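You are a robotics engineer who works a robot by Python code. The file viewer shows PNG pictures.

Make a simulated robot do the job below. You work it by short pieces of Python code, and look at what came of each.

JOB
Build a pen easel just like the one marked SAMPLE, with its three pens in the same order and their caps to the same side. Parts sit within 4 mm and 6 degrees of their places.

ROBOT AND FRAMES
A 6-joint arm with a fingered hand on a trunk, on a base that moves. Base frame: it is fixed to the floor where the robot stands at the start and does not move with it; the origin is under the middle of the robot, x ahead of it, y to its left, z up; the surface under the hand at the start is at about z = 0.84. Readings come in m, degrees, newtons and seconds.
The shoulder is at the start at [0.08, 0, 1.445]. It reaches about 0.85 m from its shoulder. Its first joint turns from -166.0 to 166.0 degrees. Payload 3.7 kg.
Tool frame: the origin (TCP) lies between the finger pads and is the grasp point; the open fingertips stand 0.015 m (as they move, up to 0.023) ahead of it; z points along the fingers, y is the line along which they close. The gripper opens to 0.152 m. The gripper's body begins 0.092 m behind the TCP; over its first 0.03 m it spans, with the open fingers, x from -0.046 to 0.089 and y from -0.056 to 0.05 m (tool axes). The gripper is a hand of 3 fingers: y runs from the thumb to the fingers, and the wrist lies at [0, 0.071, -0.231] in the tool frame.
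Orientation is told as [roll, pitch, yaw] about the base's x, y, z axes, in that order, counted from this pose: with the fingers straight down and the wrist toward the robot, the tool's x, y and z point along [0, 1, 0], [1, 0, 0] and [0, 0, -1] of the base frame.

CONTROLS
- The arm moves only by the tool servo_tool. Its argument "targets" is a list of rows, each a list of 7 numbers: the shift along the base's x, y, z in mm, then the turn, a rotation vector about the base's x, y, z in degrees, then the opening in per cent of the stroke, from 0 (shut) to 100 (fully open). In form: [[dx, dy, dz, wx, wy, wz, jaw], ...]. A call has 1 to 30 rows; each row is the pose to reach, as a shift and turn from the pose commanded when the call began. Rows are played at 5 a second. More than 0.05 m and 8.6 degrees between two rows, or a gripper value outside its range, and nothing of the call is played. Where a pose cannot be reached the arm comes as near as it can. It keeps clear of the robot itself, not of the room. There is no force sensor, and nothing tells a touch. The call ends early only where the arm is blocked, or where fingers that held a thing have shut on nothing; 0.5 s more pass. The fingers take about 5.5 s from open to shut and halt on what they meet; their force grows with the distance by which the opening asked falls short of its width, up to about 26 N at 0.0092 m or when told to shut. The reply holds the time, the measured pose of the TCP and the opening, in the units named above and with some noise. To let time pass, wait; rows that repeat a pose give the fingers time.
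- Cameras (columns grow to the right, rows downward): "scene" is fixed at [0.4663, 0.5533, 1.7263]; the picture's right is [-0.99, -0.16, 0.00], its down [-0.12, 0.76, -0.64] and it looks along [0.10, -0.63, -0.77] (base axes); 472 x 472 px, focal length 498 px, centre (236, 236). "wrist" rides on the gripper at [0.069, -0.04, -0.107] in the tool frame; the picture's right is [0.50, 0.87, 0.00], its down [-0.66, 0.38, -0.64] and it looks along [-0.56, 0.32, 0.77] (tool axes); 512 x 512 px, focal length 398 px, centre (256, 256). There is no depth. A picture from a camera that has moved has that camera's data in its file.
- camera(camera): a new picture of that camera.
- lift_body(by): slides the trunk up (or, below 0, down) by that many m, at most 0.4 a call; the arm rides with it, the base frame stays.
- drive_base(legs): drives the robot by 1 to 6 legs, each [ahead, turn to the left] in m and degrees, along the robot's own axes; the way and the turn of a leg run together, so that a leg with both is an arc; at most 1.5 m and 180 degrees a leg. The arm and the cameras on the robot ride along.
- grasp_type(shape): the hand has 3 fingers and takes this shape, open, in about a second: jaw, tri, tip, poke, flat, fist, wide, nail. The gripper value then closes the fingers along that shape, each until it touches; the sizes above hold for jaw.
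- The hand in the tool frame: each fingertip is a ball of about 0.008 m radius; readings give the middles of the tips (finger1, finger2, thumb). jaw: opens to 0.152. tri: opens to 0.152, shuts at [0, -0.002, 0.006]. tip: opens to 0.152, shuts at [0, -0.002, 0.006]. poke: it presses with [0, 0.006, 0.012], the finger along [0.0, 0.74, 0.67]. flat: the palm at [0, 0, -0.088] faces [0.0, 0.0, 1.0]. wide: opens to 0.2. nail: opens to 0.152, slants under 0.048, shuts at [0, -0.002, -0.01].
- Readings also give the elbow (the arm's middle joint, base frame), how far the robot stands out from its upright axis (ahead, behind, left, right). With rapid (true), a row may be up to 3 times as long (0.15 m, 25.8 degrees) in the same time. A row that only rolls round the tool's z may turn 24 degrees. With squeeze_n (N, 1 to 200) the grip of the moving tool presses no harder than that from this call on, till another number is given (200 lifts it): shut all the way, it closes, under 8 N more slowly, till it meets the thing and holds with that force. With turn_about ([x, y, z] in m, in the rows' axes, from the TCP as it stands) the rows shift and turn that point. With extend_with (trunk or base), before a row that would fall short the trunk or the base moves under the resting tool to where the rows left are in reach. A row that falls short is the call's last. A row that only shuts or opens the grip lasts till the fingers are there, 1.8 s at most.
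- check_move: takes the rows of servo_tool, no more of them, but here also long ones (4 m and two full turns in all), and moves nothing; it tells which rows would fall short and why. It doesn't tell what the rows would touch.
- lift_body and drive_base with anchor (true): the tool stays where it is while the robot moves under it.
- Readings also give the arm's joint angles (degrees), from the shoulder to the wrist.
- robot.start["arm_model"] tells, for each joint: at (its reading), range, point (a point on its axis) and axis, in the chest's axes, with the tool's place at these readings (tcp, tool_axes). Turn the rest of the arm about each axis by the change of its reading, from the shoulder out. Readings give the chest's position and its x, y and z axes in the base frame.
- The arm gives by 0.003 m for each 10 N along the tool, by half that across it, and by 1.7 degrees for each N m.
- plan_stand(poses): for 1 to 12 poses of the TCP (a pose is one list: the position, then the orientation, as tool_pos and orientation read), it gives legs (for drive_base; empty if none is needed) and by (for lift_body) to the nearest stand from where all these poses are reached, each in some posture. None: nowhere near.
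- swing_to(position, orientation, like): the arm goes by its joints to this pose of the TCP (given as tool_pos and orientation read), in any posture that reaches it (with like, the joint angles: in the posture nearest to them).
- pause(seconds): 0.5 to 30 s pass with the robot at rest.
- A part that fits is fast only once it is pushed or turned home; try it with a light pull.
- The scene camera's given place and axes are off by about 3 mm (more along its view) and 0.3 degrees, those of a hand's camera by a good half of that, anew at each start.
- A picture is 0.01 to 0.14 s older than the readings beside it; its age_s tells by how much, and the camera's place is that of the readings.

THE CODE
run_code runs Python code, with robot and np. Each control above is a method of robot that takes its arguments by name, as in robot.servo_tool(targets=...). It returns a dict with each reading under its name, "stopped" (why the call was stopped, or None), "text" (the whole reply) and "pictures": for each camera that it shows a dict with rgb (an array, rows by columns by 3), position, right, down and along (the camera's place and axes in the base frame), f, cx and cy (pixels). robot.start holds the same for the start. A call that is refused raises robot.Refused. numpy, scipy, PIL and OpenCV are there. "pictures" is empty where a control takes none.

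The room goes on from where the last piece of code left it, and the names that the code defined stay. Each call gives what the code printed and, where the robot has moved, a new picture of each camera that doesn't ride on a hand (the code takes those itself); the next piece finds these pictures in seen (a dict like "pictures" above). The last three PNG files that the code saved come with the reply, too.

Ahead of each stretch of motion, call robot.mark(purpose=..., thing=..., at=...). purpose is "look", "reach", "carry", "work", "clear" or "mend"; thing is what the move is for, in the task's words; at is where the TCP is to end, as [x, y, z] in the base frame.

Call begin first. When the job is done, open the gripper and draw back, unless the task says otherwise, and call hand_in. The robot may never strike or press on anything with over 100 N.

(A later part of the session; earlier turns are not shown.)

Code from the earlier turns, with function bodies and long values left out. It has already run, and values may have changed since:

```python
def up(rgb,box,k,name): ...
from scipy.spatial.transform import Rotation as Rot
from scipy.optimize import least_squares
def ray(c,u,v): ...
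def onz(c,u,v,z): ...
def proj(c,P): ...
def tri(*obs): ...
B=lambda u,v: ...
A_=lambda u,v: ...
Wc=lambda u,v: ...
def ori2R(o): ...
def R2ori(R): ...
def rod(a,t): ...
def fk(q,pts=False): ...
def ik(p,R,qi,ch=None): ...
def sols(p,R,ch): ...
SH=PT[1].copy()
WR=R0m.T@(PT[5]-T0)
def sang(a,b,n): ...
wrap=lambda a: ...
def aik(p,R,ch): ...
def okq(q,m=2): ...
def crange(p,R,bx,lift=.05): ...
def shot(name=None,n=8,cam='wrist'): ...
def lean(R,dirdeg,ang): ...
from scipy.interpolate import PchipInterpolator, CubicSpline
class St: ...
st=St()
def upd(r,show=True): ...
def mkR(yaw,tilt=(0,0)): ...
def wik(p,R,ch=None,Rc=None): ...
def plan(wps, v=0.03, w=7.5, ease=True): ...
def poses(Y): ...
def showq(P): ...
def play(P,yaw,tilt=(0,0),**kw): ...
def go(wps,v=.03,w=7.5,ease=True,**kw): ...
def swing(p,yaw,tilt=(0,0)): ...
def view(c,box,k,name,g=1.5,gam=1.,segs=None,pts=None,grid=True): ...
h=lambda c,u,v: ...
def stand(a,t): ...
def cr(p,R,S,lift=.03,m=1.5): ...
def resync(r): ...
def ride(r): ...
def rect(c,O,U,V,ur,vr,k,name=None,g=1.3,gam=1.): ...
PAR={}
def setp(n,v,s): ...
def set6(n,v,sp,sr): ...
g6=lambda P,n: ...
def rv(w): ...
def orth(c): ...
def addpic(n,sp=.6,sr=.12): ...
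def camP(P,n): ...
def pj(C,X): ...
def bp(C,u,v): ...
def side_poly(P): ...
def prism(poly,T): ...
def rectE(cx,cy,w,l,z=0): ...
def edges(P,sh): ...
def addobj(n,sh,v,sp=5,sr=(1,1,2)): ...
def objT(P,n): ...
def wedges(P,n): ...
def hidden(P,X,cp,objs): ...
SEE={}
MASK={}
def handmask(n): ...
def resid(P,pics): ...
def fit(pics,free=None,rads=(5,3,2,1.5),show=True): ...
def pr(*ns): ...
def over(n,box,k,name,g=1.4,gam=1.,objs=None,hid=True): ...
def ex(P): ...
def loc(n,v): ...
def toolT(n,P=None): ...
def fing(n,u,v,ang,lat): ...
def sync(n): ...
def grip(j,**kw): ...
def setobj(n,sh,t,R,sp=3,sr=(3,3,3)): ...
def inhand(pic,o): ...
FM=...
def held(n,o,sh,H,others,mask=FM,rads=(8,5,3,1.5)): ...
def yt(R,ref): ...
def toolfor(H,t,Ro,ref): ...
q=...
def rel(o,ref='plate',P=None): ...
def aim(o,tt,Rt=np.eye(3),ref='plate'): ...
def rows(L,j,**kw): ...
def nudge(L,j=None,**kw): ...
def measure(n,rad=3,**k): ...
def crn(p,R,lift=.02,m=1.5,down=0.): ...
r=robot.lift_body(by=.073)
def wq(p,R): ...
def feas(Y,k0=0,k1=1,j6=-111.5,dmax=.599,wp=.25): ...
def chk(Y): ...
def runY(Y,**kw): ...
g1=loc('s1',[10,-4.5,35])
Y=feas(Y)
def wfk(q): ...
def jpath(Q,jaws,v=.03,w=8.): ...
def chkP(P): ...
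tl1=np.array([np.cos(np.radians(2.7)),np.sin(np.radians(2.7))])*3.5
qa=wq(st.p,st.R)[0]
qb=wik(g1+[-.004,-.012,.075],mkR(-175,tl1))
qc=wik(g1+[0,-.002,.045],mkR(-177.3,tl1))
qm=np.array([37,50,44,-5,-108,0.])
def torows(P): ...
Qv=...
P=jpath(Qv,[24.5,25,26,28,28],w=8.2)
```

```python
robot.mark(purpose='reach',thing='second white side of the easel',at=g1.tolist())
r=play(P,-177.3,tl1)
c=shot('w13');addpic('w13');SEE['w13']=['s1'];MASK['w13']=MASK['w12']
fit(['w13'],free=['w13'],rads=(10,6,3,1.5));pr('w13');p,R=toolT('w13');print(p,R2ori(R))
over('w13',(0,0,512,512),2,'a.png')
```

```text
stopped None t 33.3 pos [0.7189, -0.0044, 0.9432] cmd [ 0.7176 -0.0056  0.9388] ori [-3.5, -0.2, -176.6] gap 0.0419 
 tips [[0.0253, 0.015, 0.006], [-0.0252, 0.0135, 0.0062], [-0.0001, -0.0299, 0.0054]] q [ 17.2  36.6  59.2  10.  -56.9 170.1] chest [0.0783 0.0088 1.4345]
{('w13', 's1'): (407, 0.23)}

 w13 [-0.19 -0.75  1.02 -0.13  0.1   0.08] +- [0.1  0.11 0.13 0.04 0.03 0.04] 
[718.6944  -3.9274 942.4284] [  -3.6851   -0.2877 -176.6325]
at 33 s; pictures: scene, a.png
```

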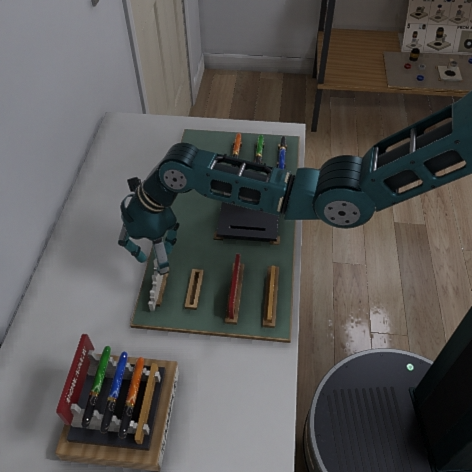

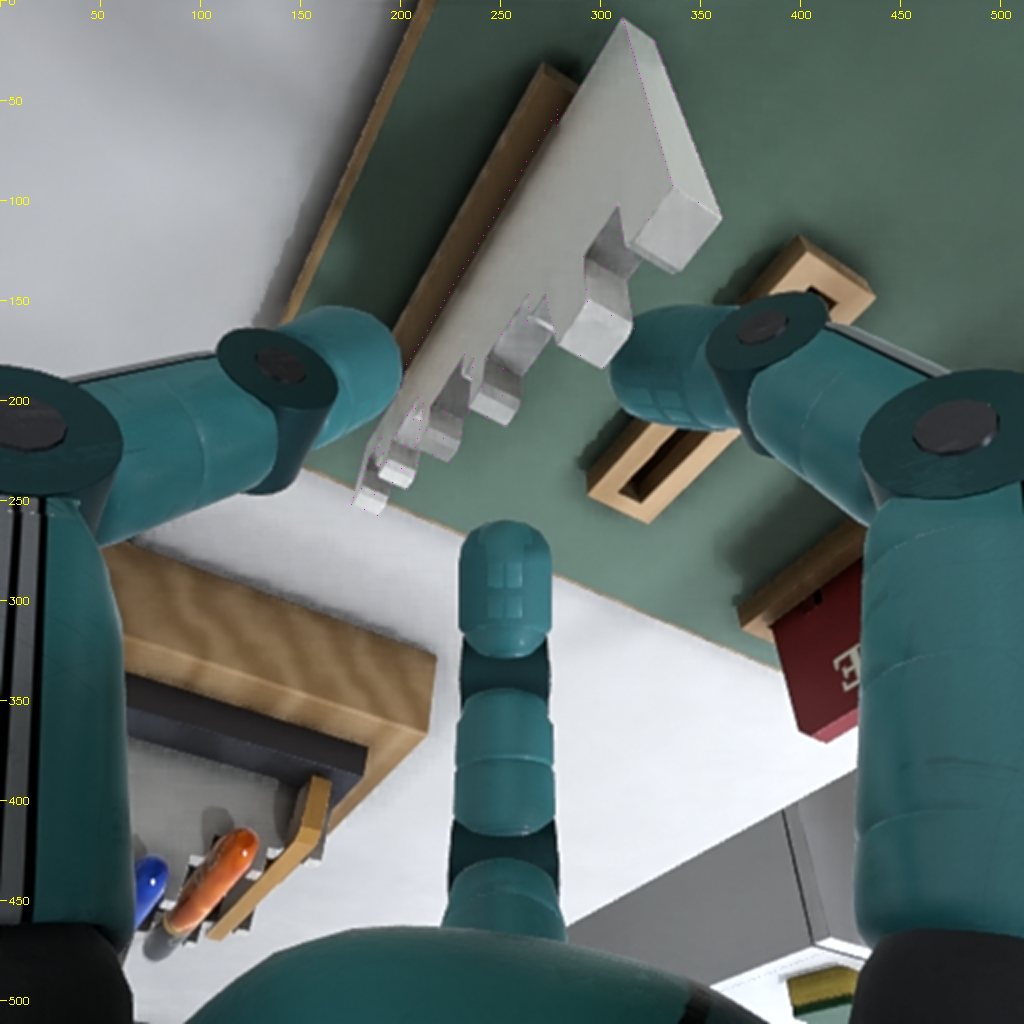

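```python
sync('w13');g1=loc('s1',[10,-5.3,35])
Y=plan([(g1,-177.3,tl1,24)],v=.02);assert chk(Y)
r=runY(Y);r=grip(0,squeeze_n=13)
p,R=st.p*1000,st.R;t,Ro=objT(PAR,'s1');H=(R.T@(t-p),R.T@Ro)
FM2=[[(0,240),(20,195),(150,195),(160,180),(205,185),(215,225),(190,275),(110,295),(110,512),(0,512)],[(390,195),(475,200),(512,330),(512,512),(400,512),(385,270)],[(225,290),(275,290),(278,465),(218,465)],FM[3]]
H=held('w14','s1a','side',H,[],mask=FM2,rads=(12,8,5,3,1.5))
over('w14',(0,0,512,512),2,'a.png')
```

```text
rows 5 max step 0.015 0.2
every row is in reach
fingertips at the last pose, as now bent (base frame): [[0.702, -0.029, 0.887], [0.701, 0.02, 0.89], [0.745, -0.003, 0.888]]
stopped None t 34.8 pos [0.7166, -0.0043, 0.8943] cmd [ 0.7168 -0.0037  0.8939] ori [-3.3, 0.4, -177.6] gap 0.0357 
 tips [[0.022, 0.0126, 0.0052], [-0.0231, 0.0128, 0.0062], [0.0004, -0.0267, 0.0065]] q [ 17.   37.   47.6  10.3 -45.2 169. ] chest [0.0785 0.0088 1.4345]
stopped None t 36.9 pos [0.7166, -0.0041, 0.8938] cmd [ 0.7168 -0.0037  0.8939] ori [-3.3, 0.4, -177.6] gap 0.0093 
 tips [[0.0058, 0.0035, 0.0039], [-0.0061, 0.003, 0.0054], [-0.0002, -0.0166, 0.0062]] q [ 17.   36.9  47.6  10.3 -45.1 169. ] chest [0.0787 0.0088 1.4345]
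{('w14', 's1a'): (464, 0.3)}

 w14 [ 0.01 -0.02  0.03  0.   -0.   -0.  ] +- [0.59 0.59 0.59 0.12 0.12 0.12] 
 s1a [722.44   5.27 860.33  -2.35   0.53 -87.4 ] +- [0.68 0.66 0.63 0.12 0.12 0.12] 
in-hand change [-0.0413 -0.3073 -1.7638] [-2.6586  0.8145  0.1739]
at 37 s; pictures: scene, a.png
```

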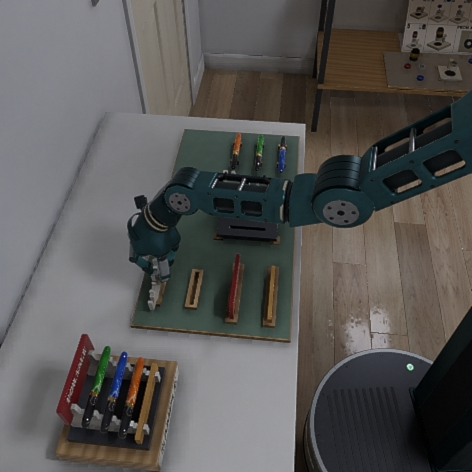

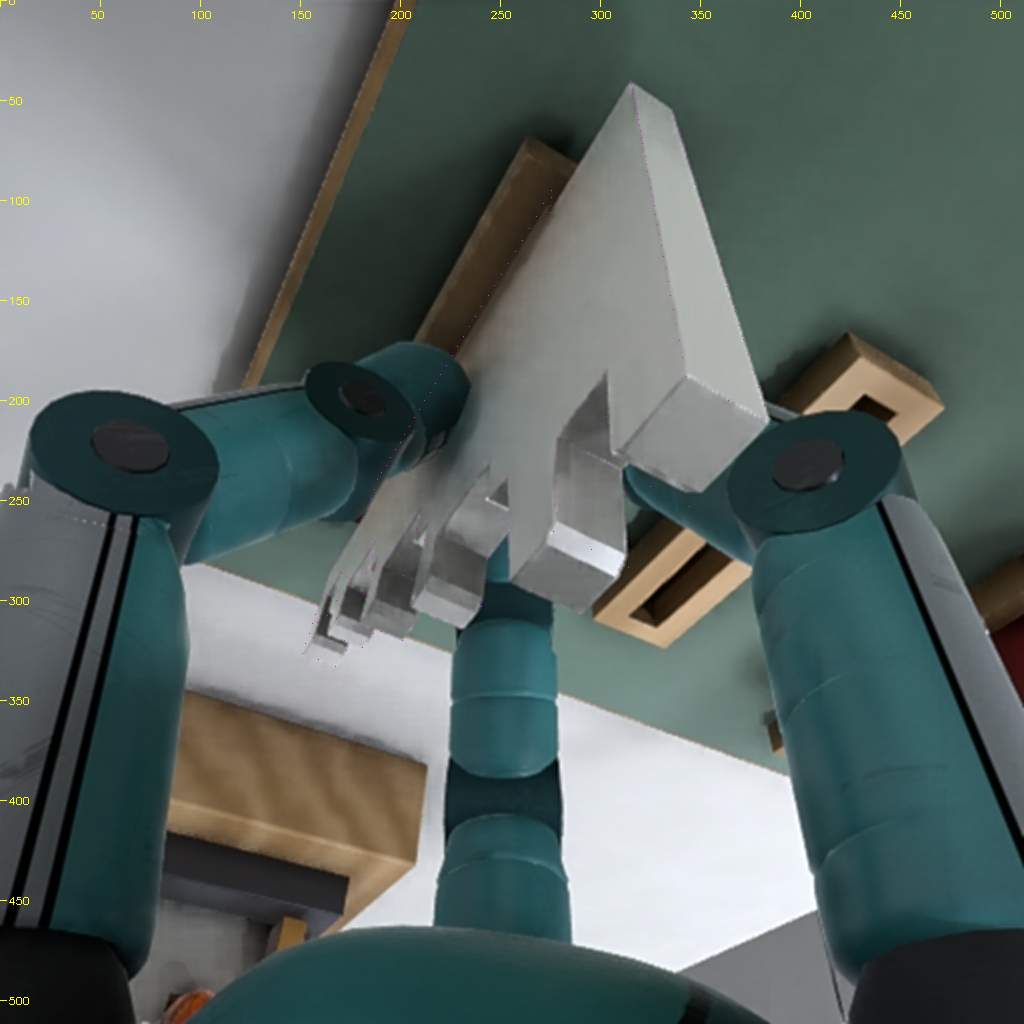

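```python
Rp=objT(PAR,'plate')[1]
p,y,tl=toolfor(H,loc('plate',[0,45,24])*1000,Rp,-87);print(p,y,tl)
print([None if (q:=wik(p+[0,0,(dz-24)/1000],mkR(y,tl))) is None else q[[2,4]].round(1) for dz in (-4,0,12,24,30)])
Y=plan([(st.p+[.0004,0,.015],-177.3,tl1,0),(np.array([.705,-.075,.935]),-165,tl1,0),(np.array([.645,-.15,.935]),-125,(tl+tl1)/2,0),(p,y,tl,0)],v=.022)
showq(poses(Y));ok=chk(Y)
```

```text
[ 0.5698 -0.1772  0.9191] -87.41383095515772 [2.5148 2.8611]
[array([  27.4, -101.9]), array([  30.4, -103.6]), array([  37.1, -107.6]), array([  42.2, -110.9]), array([  44.4, -112.3])]
[ 0.7171 -0.0037  0.9025] [  -3.5    0.  -177.3] 0.0 [ 17.2  37.   49.7  10.7 -47.6 168.8] 
[ 0.7165 -0.0094  0.9174] [  -3.5    0.  -176.5] 0.0 [ 18.   36.4  54.1  11.3 -51.6 167.7] 
[ 0.7139 -0.0285  0.9263] [  -3.5    0.2 -173.7] 0.0 [ 20.6  36.3  56.1  15.1 -54.6 161.6] 
[ 0.7106 -0.0489  0.9317] [  -3.5    0.4 -170.4] 0.0 [ 23.5  36.6  56.7  19.4 -57.1 154.8] 
[ 0.7065 -0.0697  0.9348] [  -3.4    0.7 -166.4] 0.0 [ 26.4  37.2  56.1  23.9 -59.5 147. ] 
[ 0.6991 -0.0897  0.935 ] [  -3.3    1.  -160.2] 0.0 [ 29.6  38.   54.7  29.3 -62.8 137.1] 
[ 0.6891 -0.1068  0.935 ] [  -3.2    1.1 -153. ] 0.0 [ 32.5  38.7  53.2  34.  -67.3 127. ] 
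[ 0.6783 -0.1208  0.935 ] [  -3.1    1.3 -145.7] 0.0 [ 35.   39.6  51.5  37.4 -72.2 117.9] 
[ 0.667  -0.1327  0.935 ] [  -3.1    1.4 -138.4] 0.0 [ 37.1  40.5  49.7  39.8 -77.3 109.7] 
[ 0.6552 -0.1429  0.935 ] [  -3.     1.5 -131.1] 0.0 [ 38.9  41.5  47.8  41.2 -82.4 102. ] 
[ 0.6429 -0.1512  0.935 ] [  -3.     1.6 -123.9] 0.0 [ 40.4  42.3  46.2  41.7 -87.6  94.8] 
[ 0.6299 -0.1586  0.9339] [  -2.9    1.8 -116.6] 0.0 [ 41.8  42.9  44.6  41.6 -92.6  87.7] 
[ 0.6159 -0.1652  0.9314] [  -2.9    2.  -109.3] 0.0 [ 43.   43.4  43.   40.7 -97.3  80.5] 
[ 0.6013 -0.1708  0.9278] [  -2.8    2.2 -102. ] 0.0 [  44.    43.6   41.8   39.1 -101.9   73.5] 
[ 0.5859 -0.175   0.9236] [ -2.8   2.4 -94.8] 0.0 [  44.8   43.3   41.4   36.9 -106.3   66.5] 
[ 0.5753 -0.1767  0.9206] [ -2.8   2.6 -89.9] 0.0 [  45.2   42.7   41.8   35.2 -109.3   62. ] 
[ 0.5698 -0.1772  0.9191] [ -2.7   2.6 -87.5] 0.0 [  45.3   42.3   42.2   34.3 -110.9   59.8] 
rows 17 max step 0.021 7.3
every row is in reach
fingertips at the last pose, as now bent (base frame): [[0.575, -0.181, 0.915], [0.563, -0.181, 0.915], [0.568, -0.162, 0.914]]
at 37 s; pictures: scene
```

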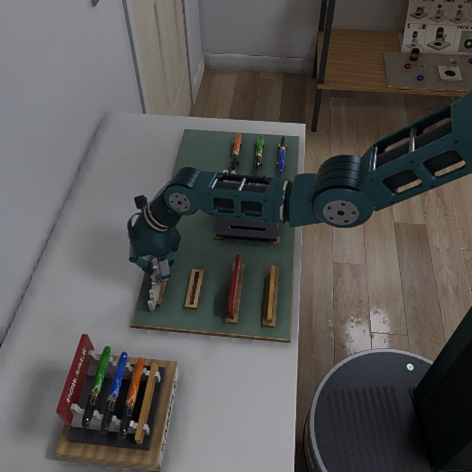

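```python
robot.mark(purpose='carry',thing='second white side of the easel',at=(p-[0,0,.023]).tolist())
r=runY(Y)
H=held('w15','s1b','side',H,['plate','R'],mask=FM2,rads=(12,8,5,3,1.5));print(rel('s1b'))
c=shot('sc15',cam='scene');view(c,(190,140,310,260),8,'c.png',1.5)
over('w15',(0,0,512,512),2,'a.png')
```

```text
stopped None t 40.8 pos [0.5693, -0.1767, 0.9192] cmd [ 0.5698 -0.1772  0.9191] ori [-2.6, 2.8, -87.8] gap 0.0097 
 tips [[0.0058, 0.0035, 0.0039], [-0.0054, 0.003, 0.0043], [-0.0002, -0.0166, 0.0062]] q [  45.4   41.8   43.    34.6 -110.9   60.2] chest [0.0784 0.0088 1.4345]
{('w15', 'plate'): (63, 0.43), ('w15', 'R'): (138, 0.27), ('w15', 's1b'): (455, 0.23)}

 w15 [ 0.42  1.22  0.73 -0.11 -0.   -0.12] +- [0.28 0.29 0.12 0.08 0.08 0.05] 
 s1b [ 558.41 -172.12  886.65   -0.67   -0.03    1.48] +- [0.09 0.07 0.17 0.1  0.07 0.05] 
in-hand change [-0.062  -0.0332 -0.0637] [-0.8134 -0.0322 -0.9256]
(array([-1.7392, 43.4581, 24.6117]), array([-0.6678, -0.0272, -1.2108]))
at 41 s; pictures: scene, c.png, a.png
```

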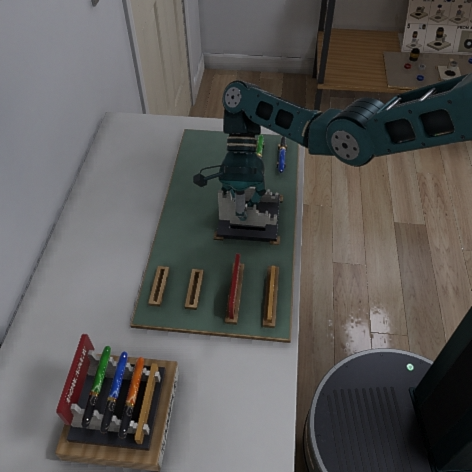

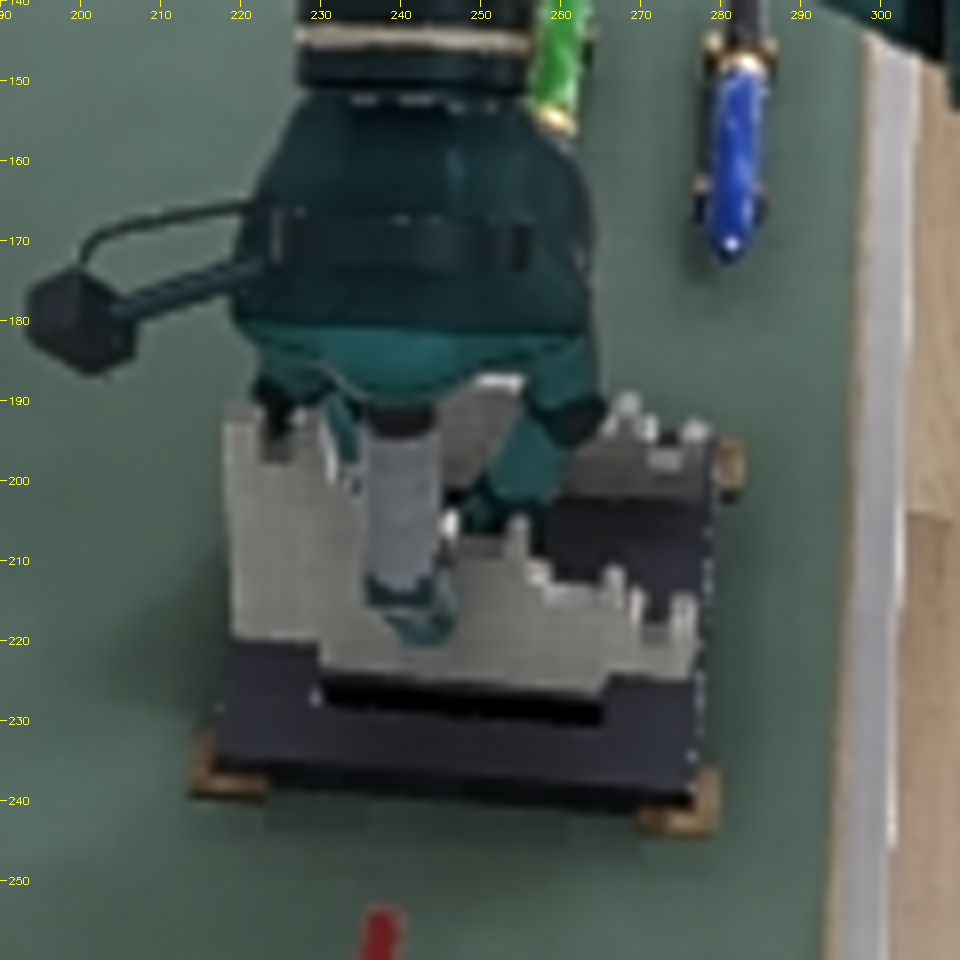

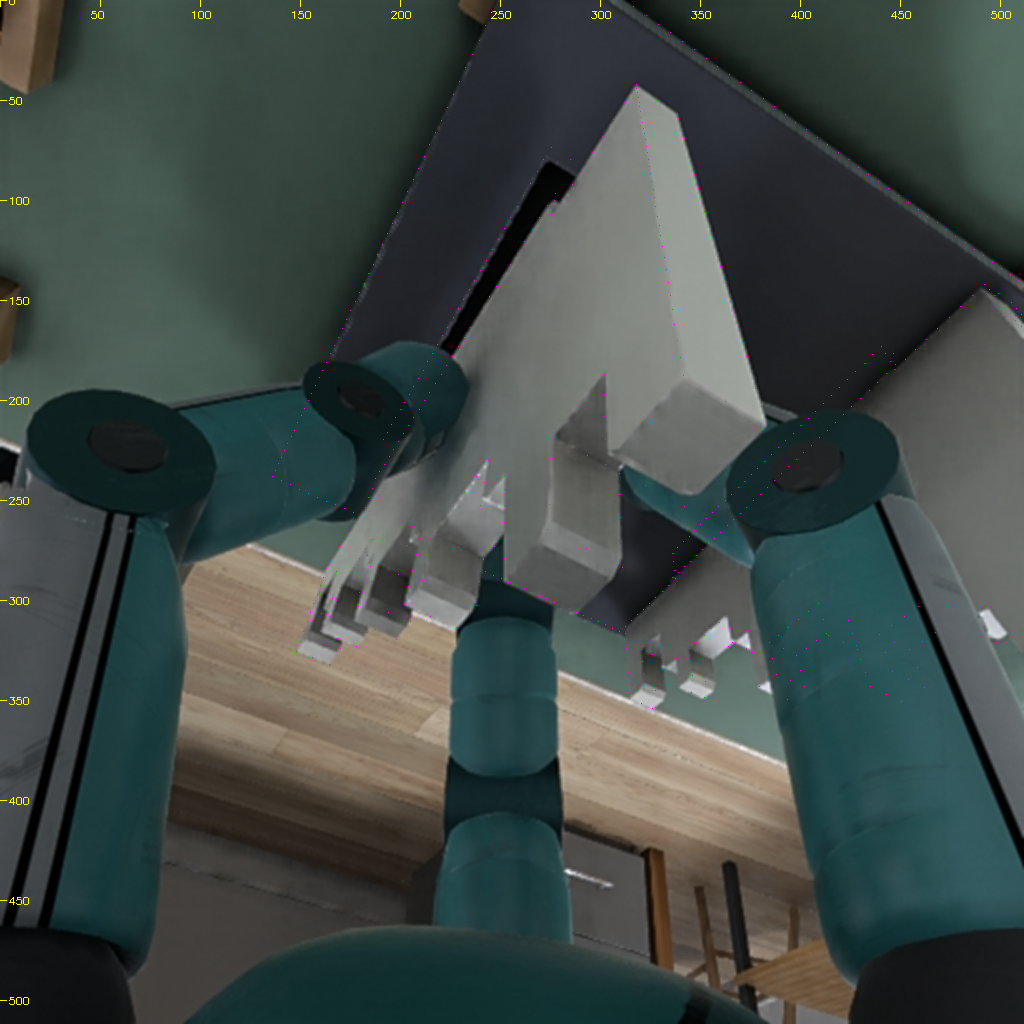

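```python
addpic('sc15');SEE['sc15']=['plate','s1b','R'];MASK['sc15']=[[(217,150),(267,150),(267,196),(258,207),(248,207),(248,222),(234,222),(230,197),(222,196),(217,186)]]
ACT=[n for n in SEE if n not in ('w4','w5','w8','w9','w10','w14')]
def gfit(pics,extra=(),rads=(1.5,1.2),shape=True):
    fr=set(pics)|{o for n in pics for o in SEE[n]}|set(extra)
    if shape: fr|={k for k in PAR if '.' not in k}|{'mount','scene'}
    fit(pics,free=fr,rads=rads,show=False)
gfit(ACT)
pr(*[k for k in PAR if '.' not in k],'mount','scene','plate','w15');print(rel('s1b'),rel('R'))
a=aim('s1b',[PAR['slx']/2,PAR['slS']/2,12.6]);print(a,wik(a[0]-[0,0,.017],mkR(a[1],a[2])))
```

```text
k1 0.003 +- 0.002; fs 1.001 +- 0.001; sk1 0.002 +- 0.044; sL 127.803 +- 0.07; sT 7.889 +- 0.013; sH 86.051 +- 0.145; sh0 26.124 +- 0.116; sb0 6.848 +- 0.079; sb1 15.347 +- 0.074; sbz 13.582 +- 0.117; sn 33.97 +- 0.059; snw 15.262 +- 0.042; snz 26.377 +- 0.103; snd 8.76 +- 0.041; spx 25.974 +- 0.028; spz 15.97 +- 0.036; ss0 109.471 +- 0.062; ss1 118.321 +- 0.067; ssz 72.211 +- 0.145; st0 24.4 +- 0.12; st1 103.099 +- 0.494; std 10.696 +- 0.234; pW 135.479 +- 0.181; pL 139.814 +- 0.194; slL 80.815 +- 0.171; slW 8.747 +- 0.04; slS 90.091 +- 0.123; slx 0.14 +- 0.082; pH 14.0 +- 3.0; 
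 mount [ 1.52 -1.95  0.81 -0.17 -0.04 -0.15] +- [0.32 0.77 0.91 0.06 0.09 0.09] 
 scene [ 0.69 -0.52 -5.17 -0.26 -0.26  0.24] +- [2.33 2.34 1.94 0.12 0.12 0.13] 
 plate [ 562.71 -215.62  861.76   -0.      0.      2.82] +- [0.28 0.27 1.14 0.02 0.02 0.11] 
 w15 [ 0.44  0.54  0.32 -0.06 -0.02  0.03] +- [0.43 0.42 0.36 0.09 0.09 0.08] 
(array([-1.825 , 43.6915, 24.5597]), array([-0.7651,  0.0439, -1.3765])) (array([ -0.4169, -44.7634,   0.9415]), array([-0.0628, -0.0302,  0.0413]))
(array([ 0.5718, -0.176 ,  0.9071]), np.float64(-86.01787620235281), array([3.211 , 2.9243])) None
at 41 s; pictures: none, as the robot has not moved
```

```python
a=aim('s1b',[0,45.05,12.4]);print([None if (q:=wik(a[0]-[0,0,d/1000],mkR(a[1],a[2]))) is None else q[2].round(1) for d in (0,4,8,12,15)])
r=go([(*a,0)],v=.006)
H=held('w16','s1c','side',H,['plate','R'],mask=FM2,rads=(6,3,1.5));print(rel('s1c'))
over('w16',(200,30,360,200),6,'a.png',1.6)
```

```text
[np.float64(32.7), np.float64(30.2), np.float64(27.2), np.float64(23.4), np.float64(18.9)]
stopped None t 41.9 pos [0.5715, -0.1771, 0.9074] cmd [ 0.5717 -0.176   0.9069] ori [-2.2, 3.3, -86.6] gap 0.0097 
 tips [[0.0058, 0.0035, 0.0039], [-0.0054, 0.003, 0.0043], [-0.0002, -0.0166, 0.0062]] q [  45.3   44.8   34.2   33.7 -107.    55.7] chest [0.0783 0.0089 1.4345]
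{('w16', 'plate'): (51, 0.28), ('w16', 'R'): (148, 0.26), ('w16', 's1c'): (463, 0.19)}

 w16 [-0.42  0.11  0.31  0.09 -0.09 -0.12] +- [0.25 0.27 0.11 0.07 0.08 0.05] 
 s1c [ 561.06 -170.82  875.02    0.1    -0.21    2.91] +- [0.07 0.06 0.16 0.09 0.07 0.05] 
in-hand change [-0.5022  0.4122 -0.0055] [-0.0566  0.1577  0.1043]
(array([ 0.5592, 44.827 , 13.2576]), array([ 0.103 , -0.2137,  0.0885]))
at 42 s; pictures: scene, a.png
```

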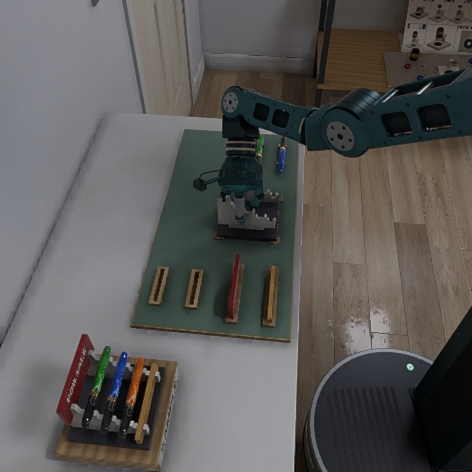

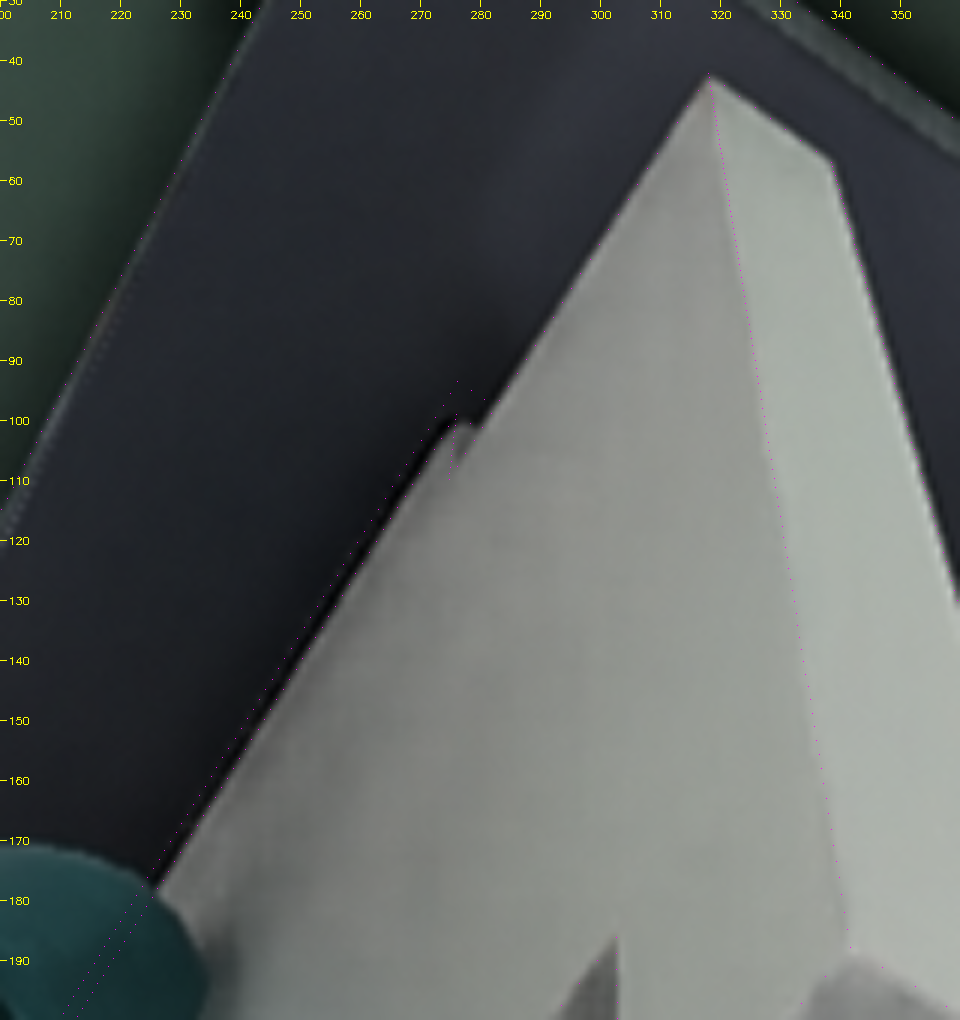

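```python
band=[(300,-5),(300,12),(512,165),(512,125),(325,-5)]
MASK['w15']=FM2+[band];MASK['w16']=FM2+[[(310,-5),(310,45),(512,195),(512,125),(325,-5)]]
c=shot('sc16',cam='scene',n=16);addpic('sc16');SEE['sc16']=['plate','s1c','R'];MASK['sc16']=[[(x,y+3) for x,y in MASK['sc15'][0]]]
ACT+=['w16','sc16'];gfit(ACT,rads=(2.5,1.5,1.2));print(rel('s1c'),rel('s1b'),rel('R'));pr('slx','slL','slS','st0','st1','mount')
over('w16',(245,70,305,130),14,'a.png',5,.8);over('w15',(245,70,305,130),14,'b.png',4,.8);over('sc16',(210,185,290,245),12,'c.png',2)
```

```text
(array([ 1.7699, 44.852 , 12.7031]), array([ 0.0004, -0.236 ,  0.0307])) (array([-0.8886, 43.7334, 24.1075]), array([-0.8043, -0.0377, -1.3369])) (array([  0.4292, -44.7917,   0.4307]), array([-0.1345, -0.0919,  0.1086]))
slx 0.175 +- 0.081; slL 80.633 +- 0.164; slS 89.774 +- 0.117; st0 24.268 +- 0.115; st1 102.945 +- 0.141; 
 mount [ 1.7  -1.96  0.85 -0.13 -0.11 -0.11] +- [0.3  0.74 0.86 0.06 0.09 0.09]
at 42 s; pictures: a.png, b.png, c.png
```

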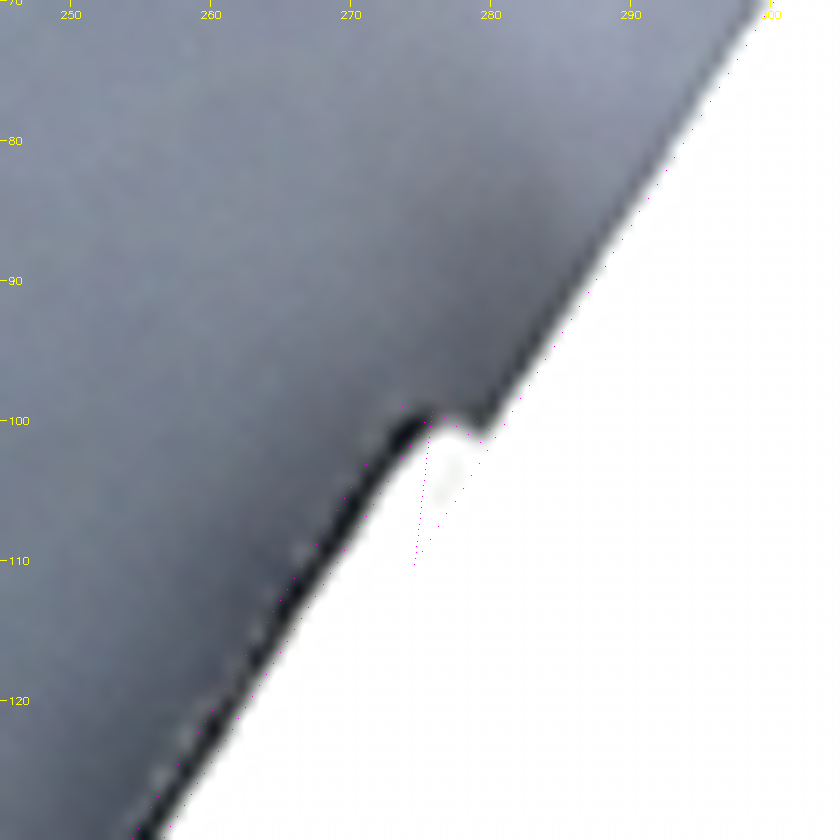

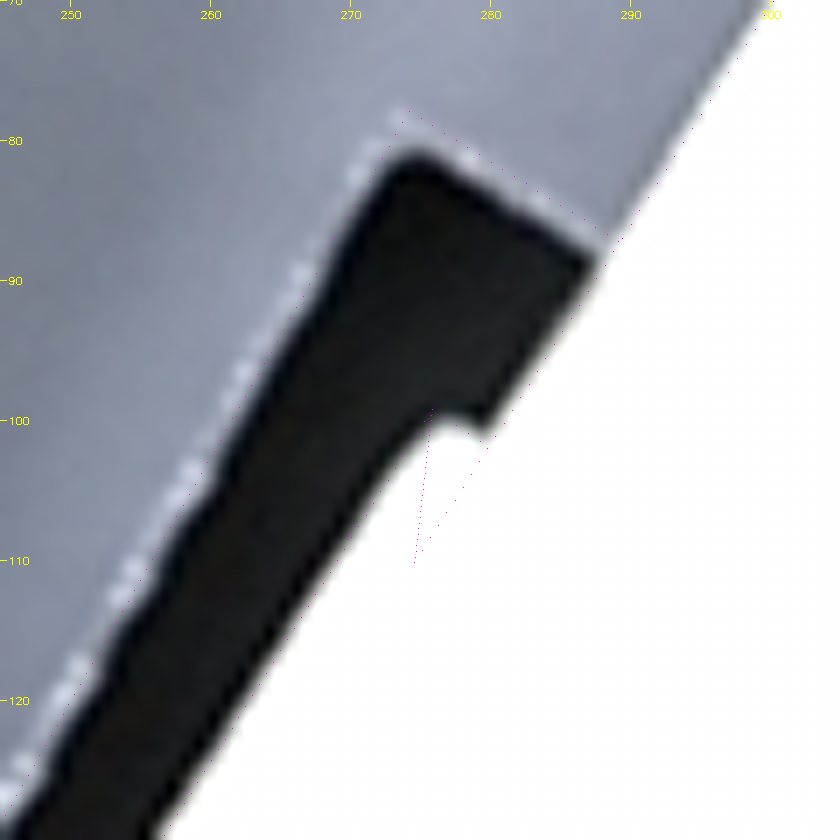

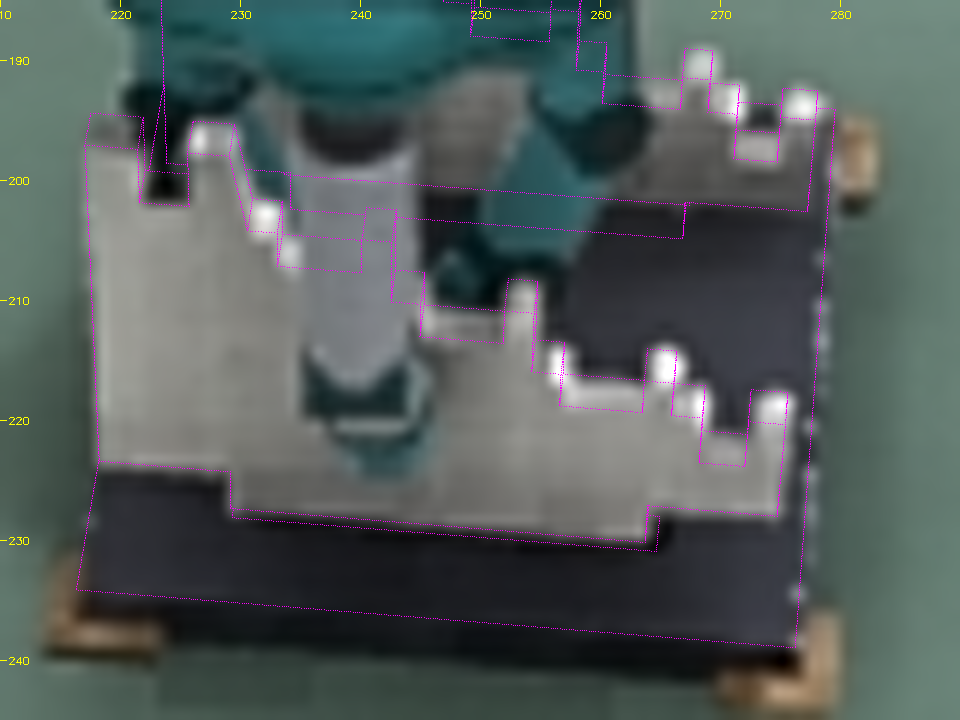

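```python
r=nudge([[-1.3,.05,-.8],[-1.3,.05,-2.5],[-1.3,.05,-4.2]])
H=held('w17','s1d','side',H,['plate','R'],mask=MASK['w16'],rads=(6,3,1.5));print(rel('s1d'))
over('w17',(200,30,360,200),6,'a.png',2.2)
```

```text
stopped None t 42.6 pos [0.5714, -0.1763, 0.9052] cmd [ 0.5704 -0.176   0.9027] ori [-2.2, 3.3, -86.6] gap 0.0095 
 tips [[0.0058, 0.0035, 0.0039], [-0.0054, 0.003, 0.0043], [-0.0002, -0.0166, 0.0062]] q [  45.4   45.    33.2   33.6 -106.4   55.1] chest [0.0783 0.0088 1.4345]
{('w17', 'plate'): (47, 0.12), ('w17', 'R'): (137, 0.23), ('w17', 's1d'): (399, 0.16)}

 w17 [ 0.02 -0.03  0.49 -0.01 -0.01  0.01] +- [0.24 0.28 0.13 0.07 0.08 0.05] 
 s1d [ 560.9  -170.63  872.7     0.56    0.06    2.89] +- [0.12 0.06 0.16 0.09 0.07 0.05] 
in-hand change [ 0.051  -0.2804 -0.3743] [0.5476 0.2635 0.0536]
(array([ 0.8224, 45.1037, 10.2457]), array([0.557 , 0.0575, 0.1313]))
at 43 s; pictures: scene, a.png
```

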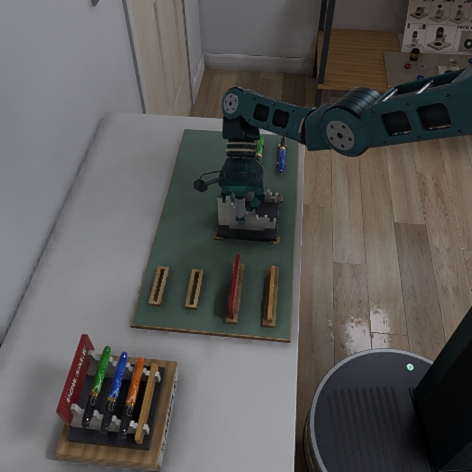

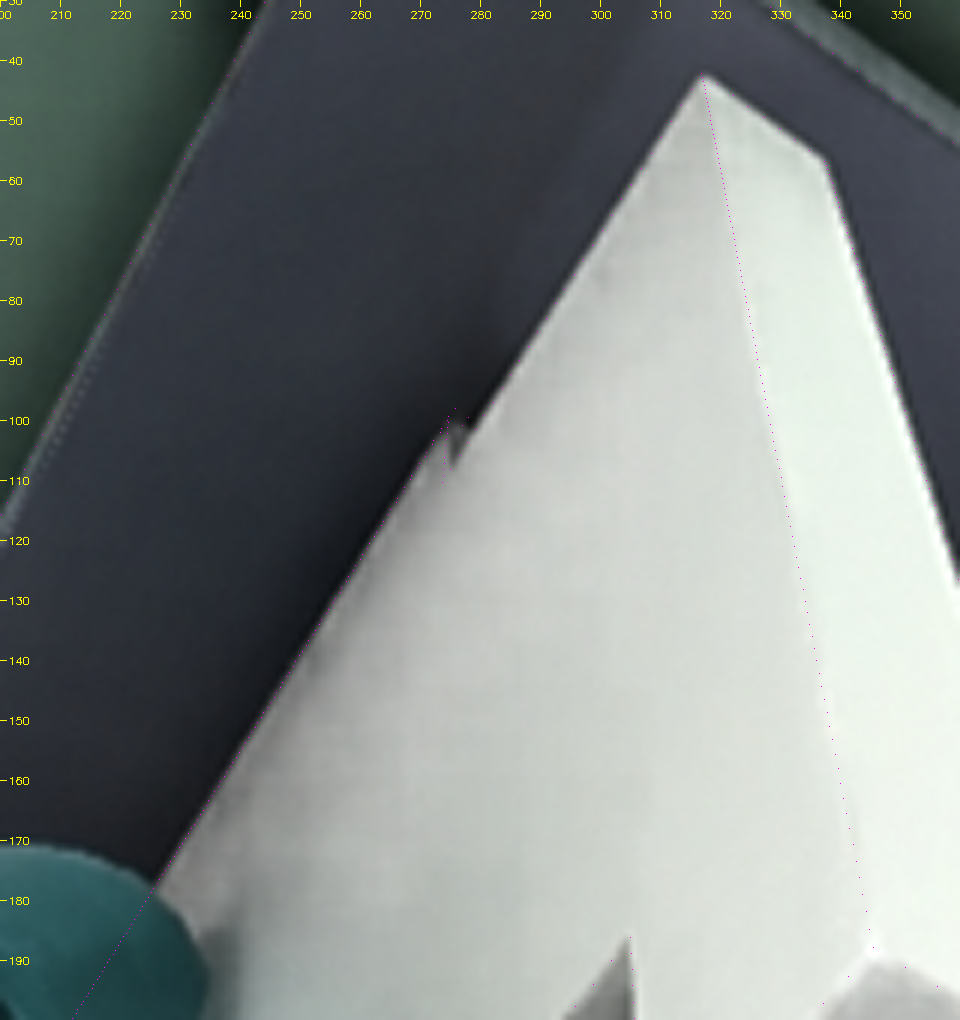

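```python
r=nudge([[-.3,-.4,.4],[-.4,-.7,0]])
H=held('w18','s1e','side',H,['plate','R'],mask=MASK['w16'],rads=(6,3,1.5));print(rel('s1e'))
over('w18',(200,30,360,200),6,'a.png',2.2)
```

```text
stopped None t 43.2 pos [0.5701, -0.177, 0.9048] cmd [ 0.5701 -0.1767  0.9027] ori [-2.2, 3.3, -86.6] gap 0.0096 
 tips [[0.0057, 0.0037, 0.0023], [-0.0054, 0.003, 0.0043], [-0.0002, -0.0166, 0.0062]] q [  45.5   45.    33.    33.5 -106.2   54.9] chest [0.0781 0.0089 1.4346]
{('w18', 'plate'): (46, 0.13), ('w18', 'R'): (131, 0.25), ('w18', 's1e'): (410, 0.16)}

 w18 [-0.18  0.63 -0.8  -0.06  0.02  0.05] +- [0.24 0.29 0.14 0.07 0.08 0.06] 
 s1e [ 560.52 -170.75  872.41    0.96    0.06    2.8 ] +- [0.14 0.06 0.16 0.09 0.07 0.06] 
in-hand change [ 0.0795 -0.2113 -0.4923] [ 0.5126  0.0433 -0.0904]
(array([ 0.435 , 45.    ,  9.9615]), array([0.9529, 0.0641, 0.0358]))
at 43 s; pictures: scene, a.png
```

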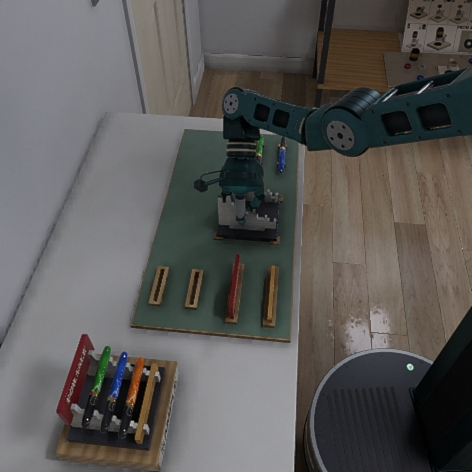

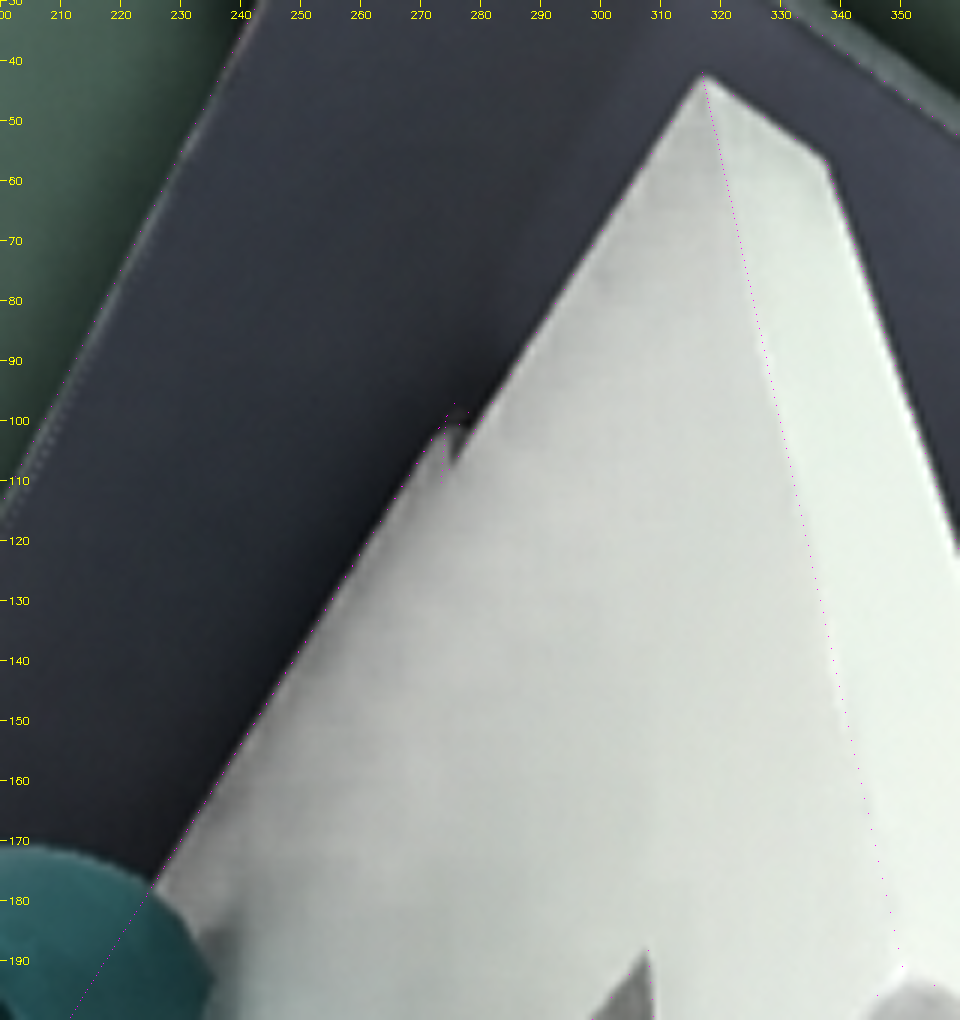

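```python
r=nudge([[0,-.3,.6],[0,-.6,.3],[0,-.6,-1.5]])
H=held('w19','s1f','side',H,['plate','R'],mask=MASK['w16'],rads=(6,3,1.5));print(rel('s1f'))
over('w19',(200,30,360,200),6,'a.png',2.2)
c=shot('sc19',cam='scene',n=16);view(c,(210,185,290,245),12,'c.png',2)
```

```text
stopped None t 44.0 pos [0.5689, -0.1788, 0.9046] cmd [ 0.5701 -0.1773  0.9012] ori [-2.2, 3.5, -86.4] gap 0.0098 
 tips [[0.0057, 0.0037, 0.0023], [-0.0054, 0.003, 0.0043], [-0.0002, -0.0166, 0.0062]] q [  45.7   45.4   32.    33.5 -105.8   54.4] chest [0.0772 0.0075 1.4356]
{('w19', 'plate'): (45, 0.3), ('w19', 'R'): (140, 0.24), ('w19', 's1f'): (392, 0.16)}

 w19 [-0.06  0.54 -0.11 -0.06  0.04  0.03] +- [0.24 0.29 0.14 0.07 0.08 0.06] 
 s1f [ 560.39 -171.08  872.51    3.12    0.04    2.63] +- [0.14 0.07 0.16 0.09 0.07 0.06] 
in-hand change [ 0.0419 -0.9097 -0.2405] [ 2.091   0.0882 -0.1207]
(array([ 0.2924, 44.682 , 10.0544]), array([ 3.1133,  0.0339, -0.1304]))
at 44 s; pictures: scene, a.png, c.png
```

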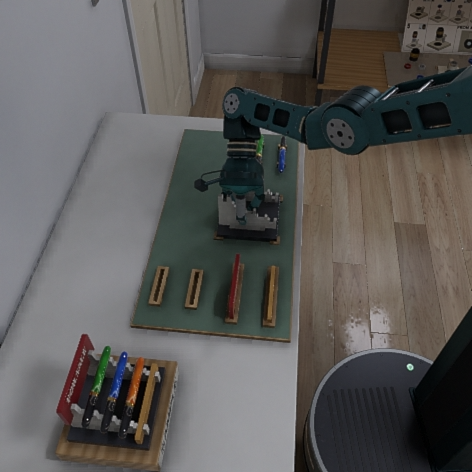

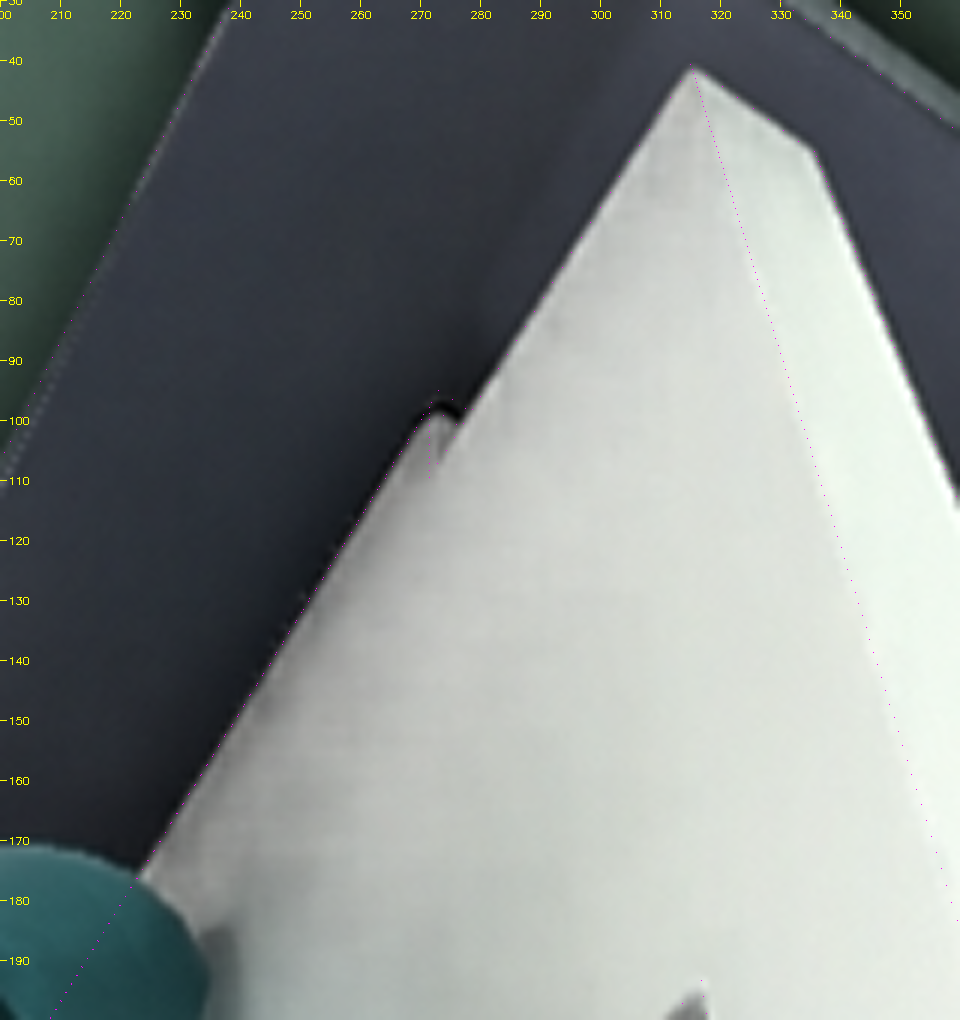

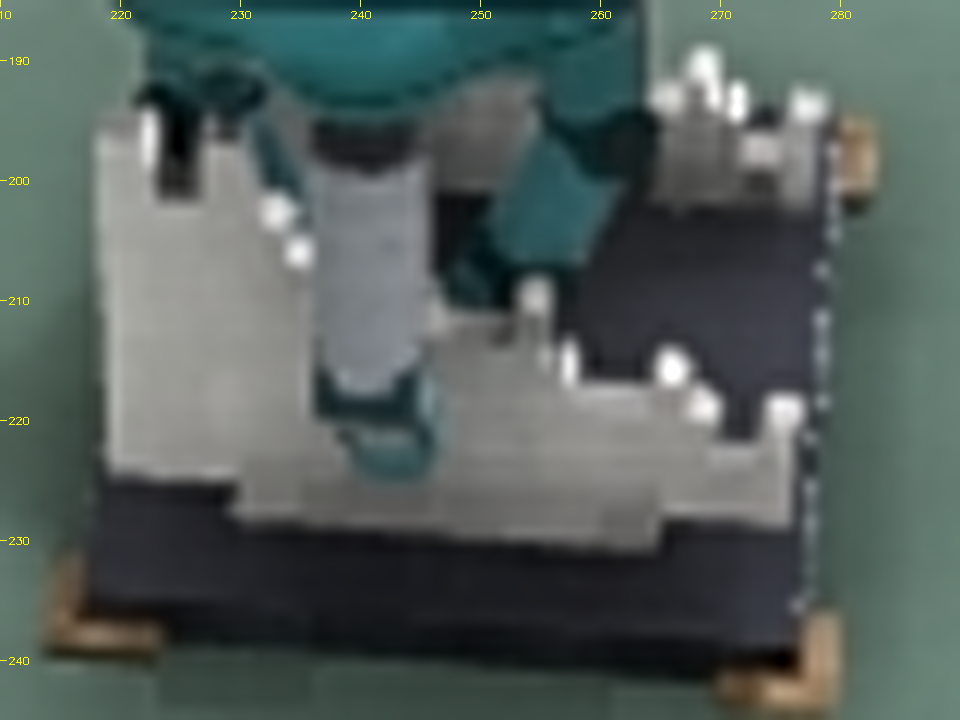

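```python
robot.mark(purpose='mend',thing='second white side of the easel',at=(st.p+[0,0,.003]).tolist())
r=nudge([[0,.2,2.0],[0,.3,3.2]])
H=held('w20','s1g','side',H,['plate','R'],mask=MASK['w16'],rads=(10,6,3,1.5));print(rel('s1g'))
over('w20',(200,30,360,200),6,'a.png',2.2)
```

```text
stopped None t 44.8 pos [0.5677, -0.1768, 0.9049] cmd [ 0.5701 -0.177   0.9044] ori [-2.4, 3.4, -86.6] gap 0.0094 
 tips [[0.0059, 0.0037, 0.0039], [-0.0054, 0.003, 0.0043], [-0.0002, -0.0166, 0.0062]] q [  45.6   44.3   34.5   33.6 -107.1   55.3] chest [0.0779 0.0076 1.4352]
{('w20', 'plate'): (45, 0.12), ('w20', 'R'): (127, 0.24), ('w20', 's1g'): (418, 0.18)}

 w20 [ 0.63  0.24 -0.09 -0.01  0.07  0.02] +- [0.25 0.3  0.14 0.08 0.08 0.06] 
 s1g [ 558.98 -171.58  872.48    0.55   -0.59    2.86] +- [0.15 0.06 0.16 0.09 0.08 0.06] 
in-hand change [0.2201 1.109  1.0919] [-2.6683 -0.7923  0.2192]
(array([-1.1441, 44.2494, 10.0308]), array([ 0.5434, -0.5907,  0.1001]))
at 45 s; pictures: scene, a.png
```

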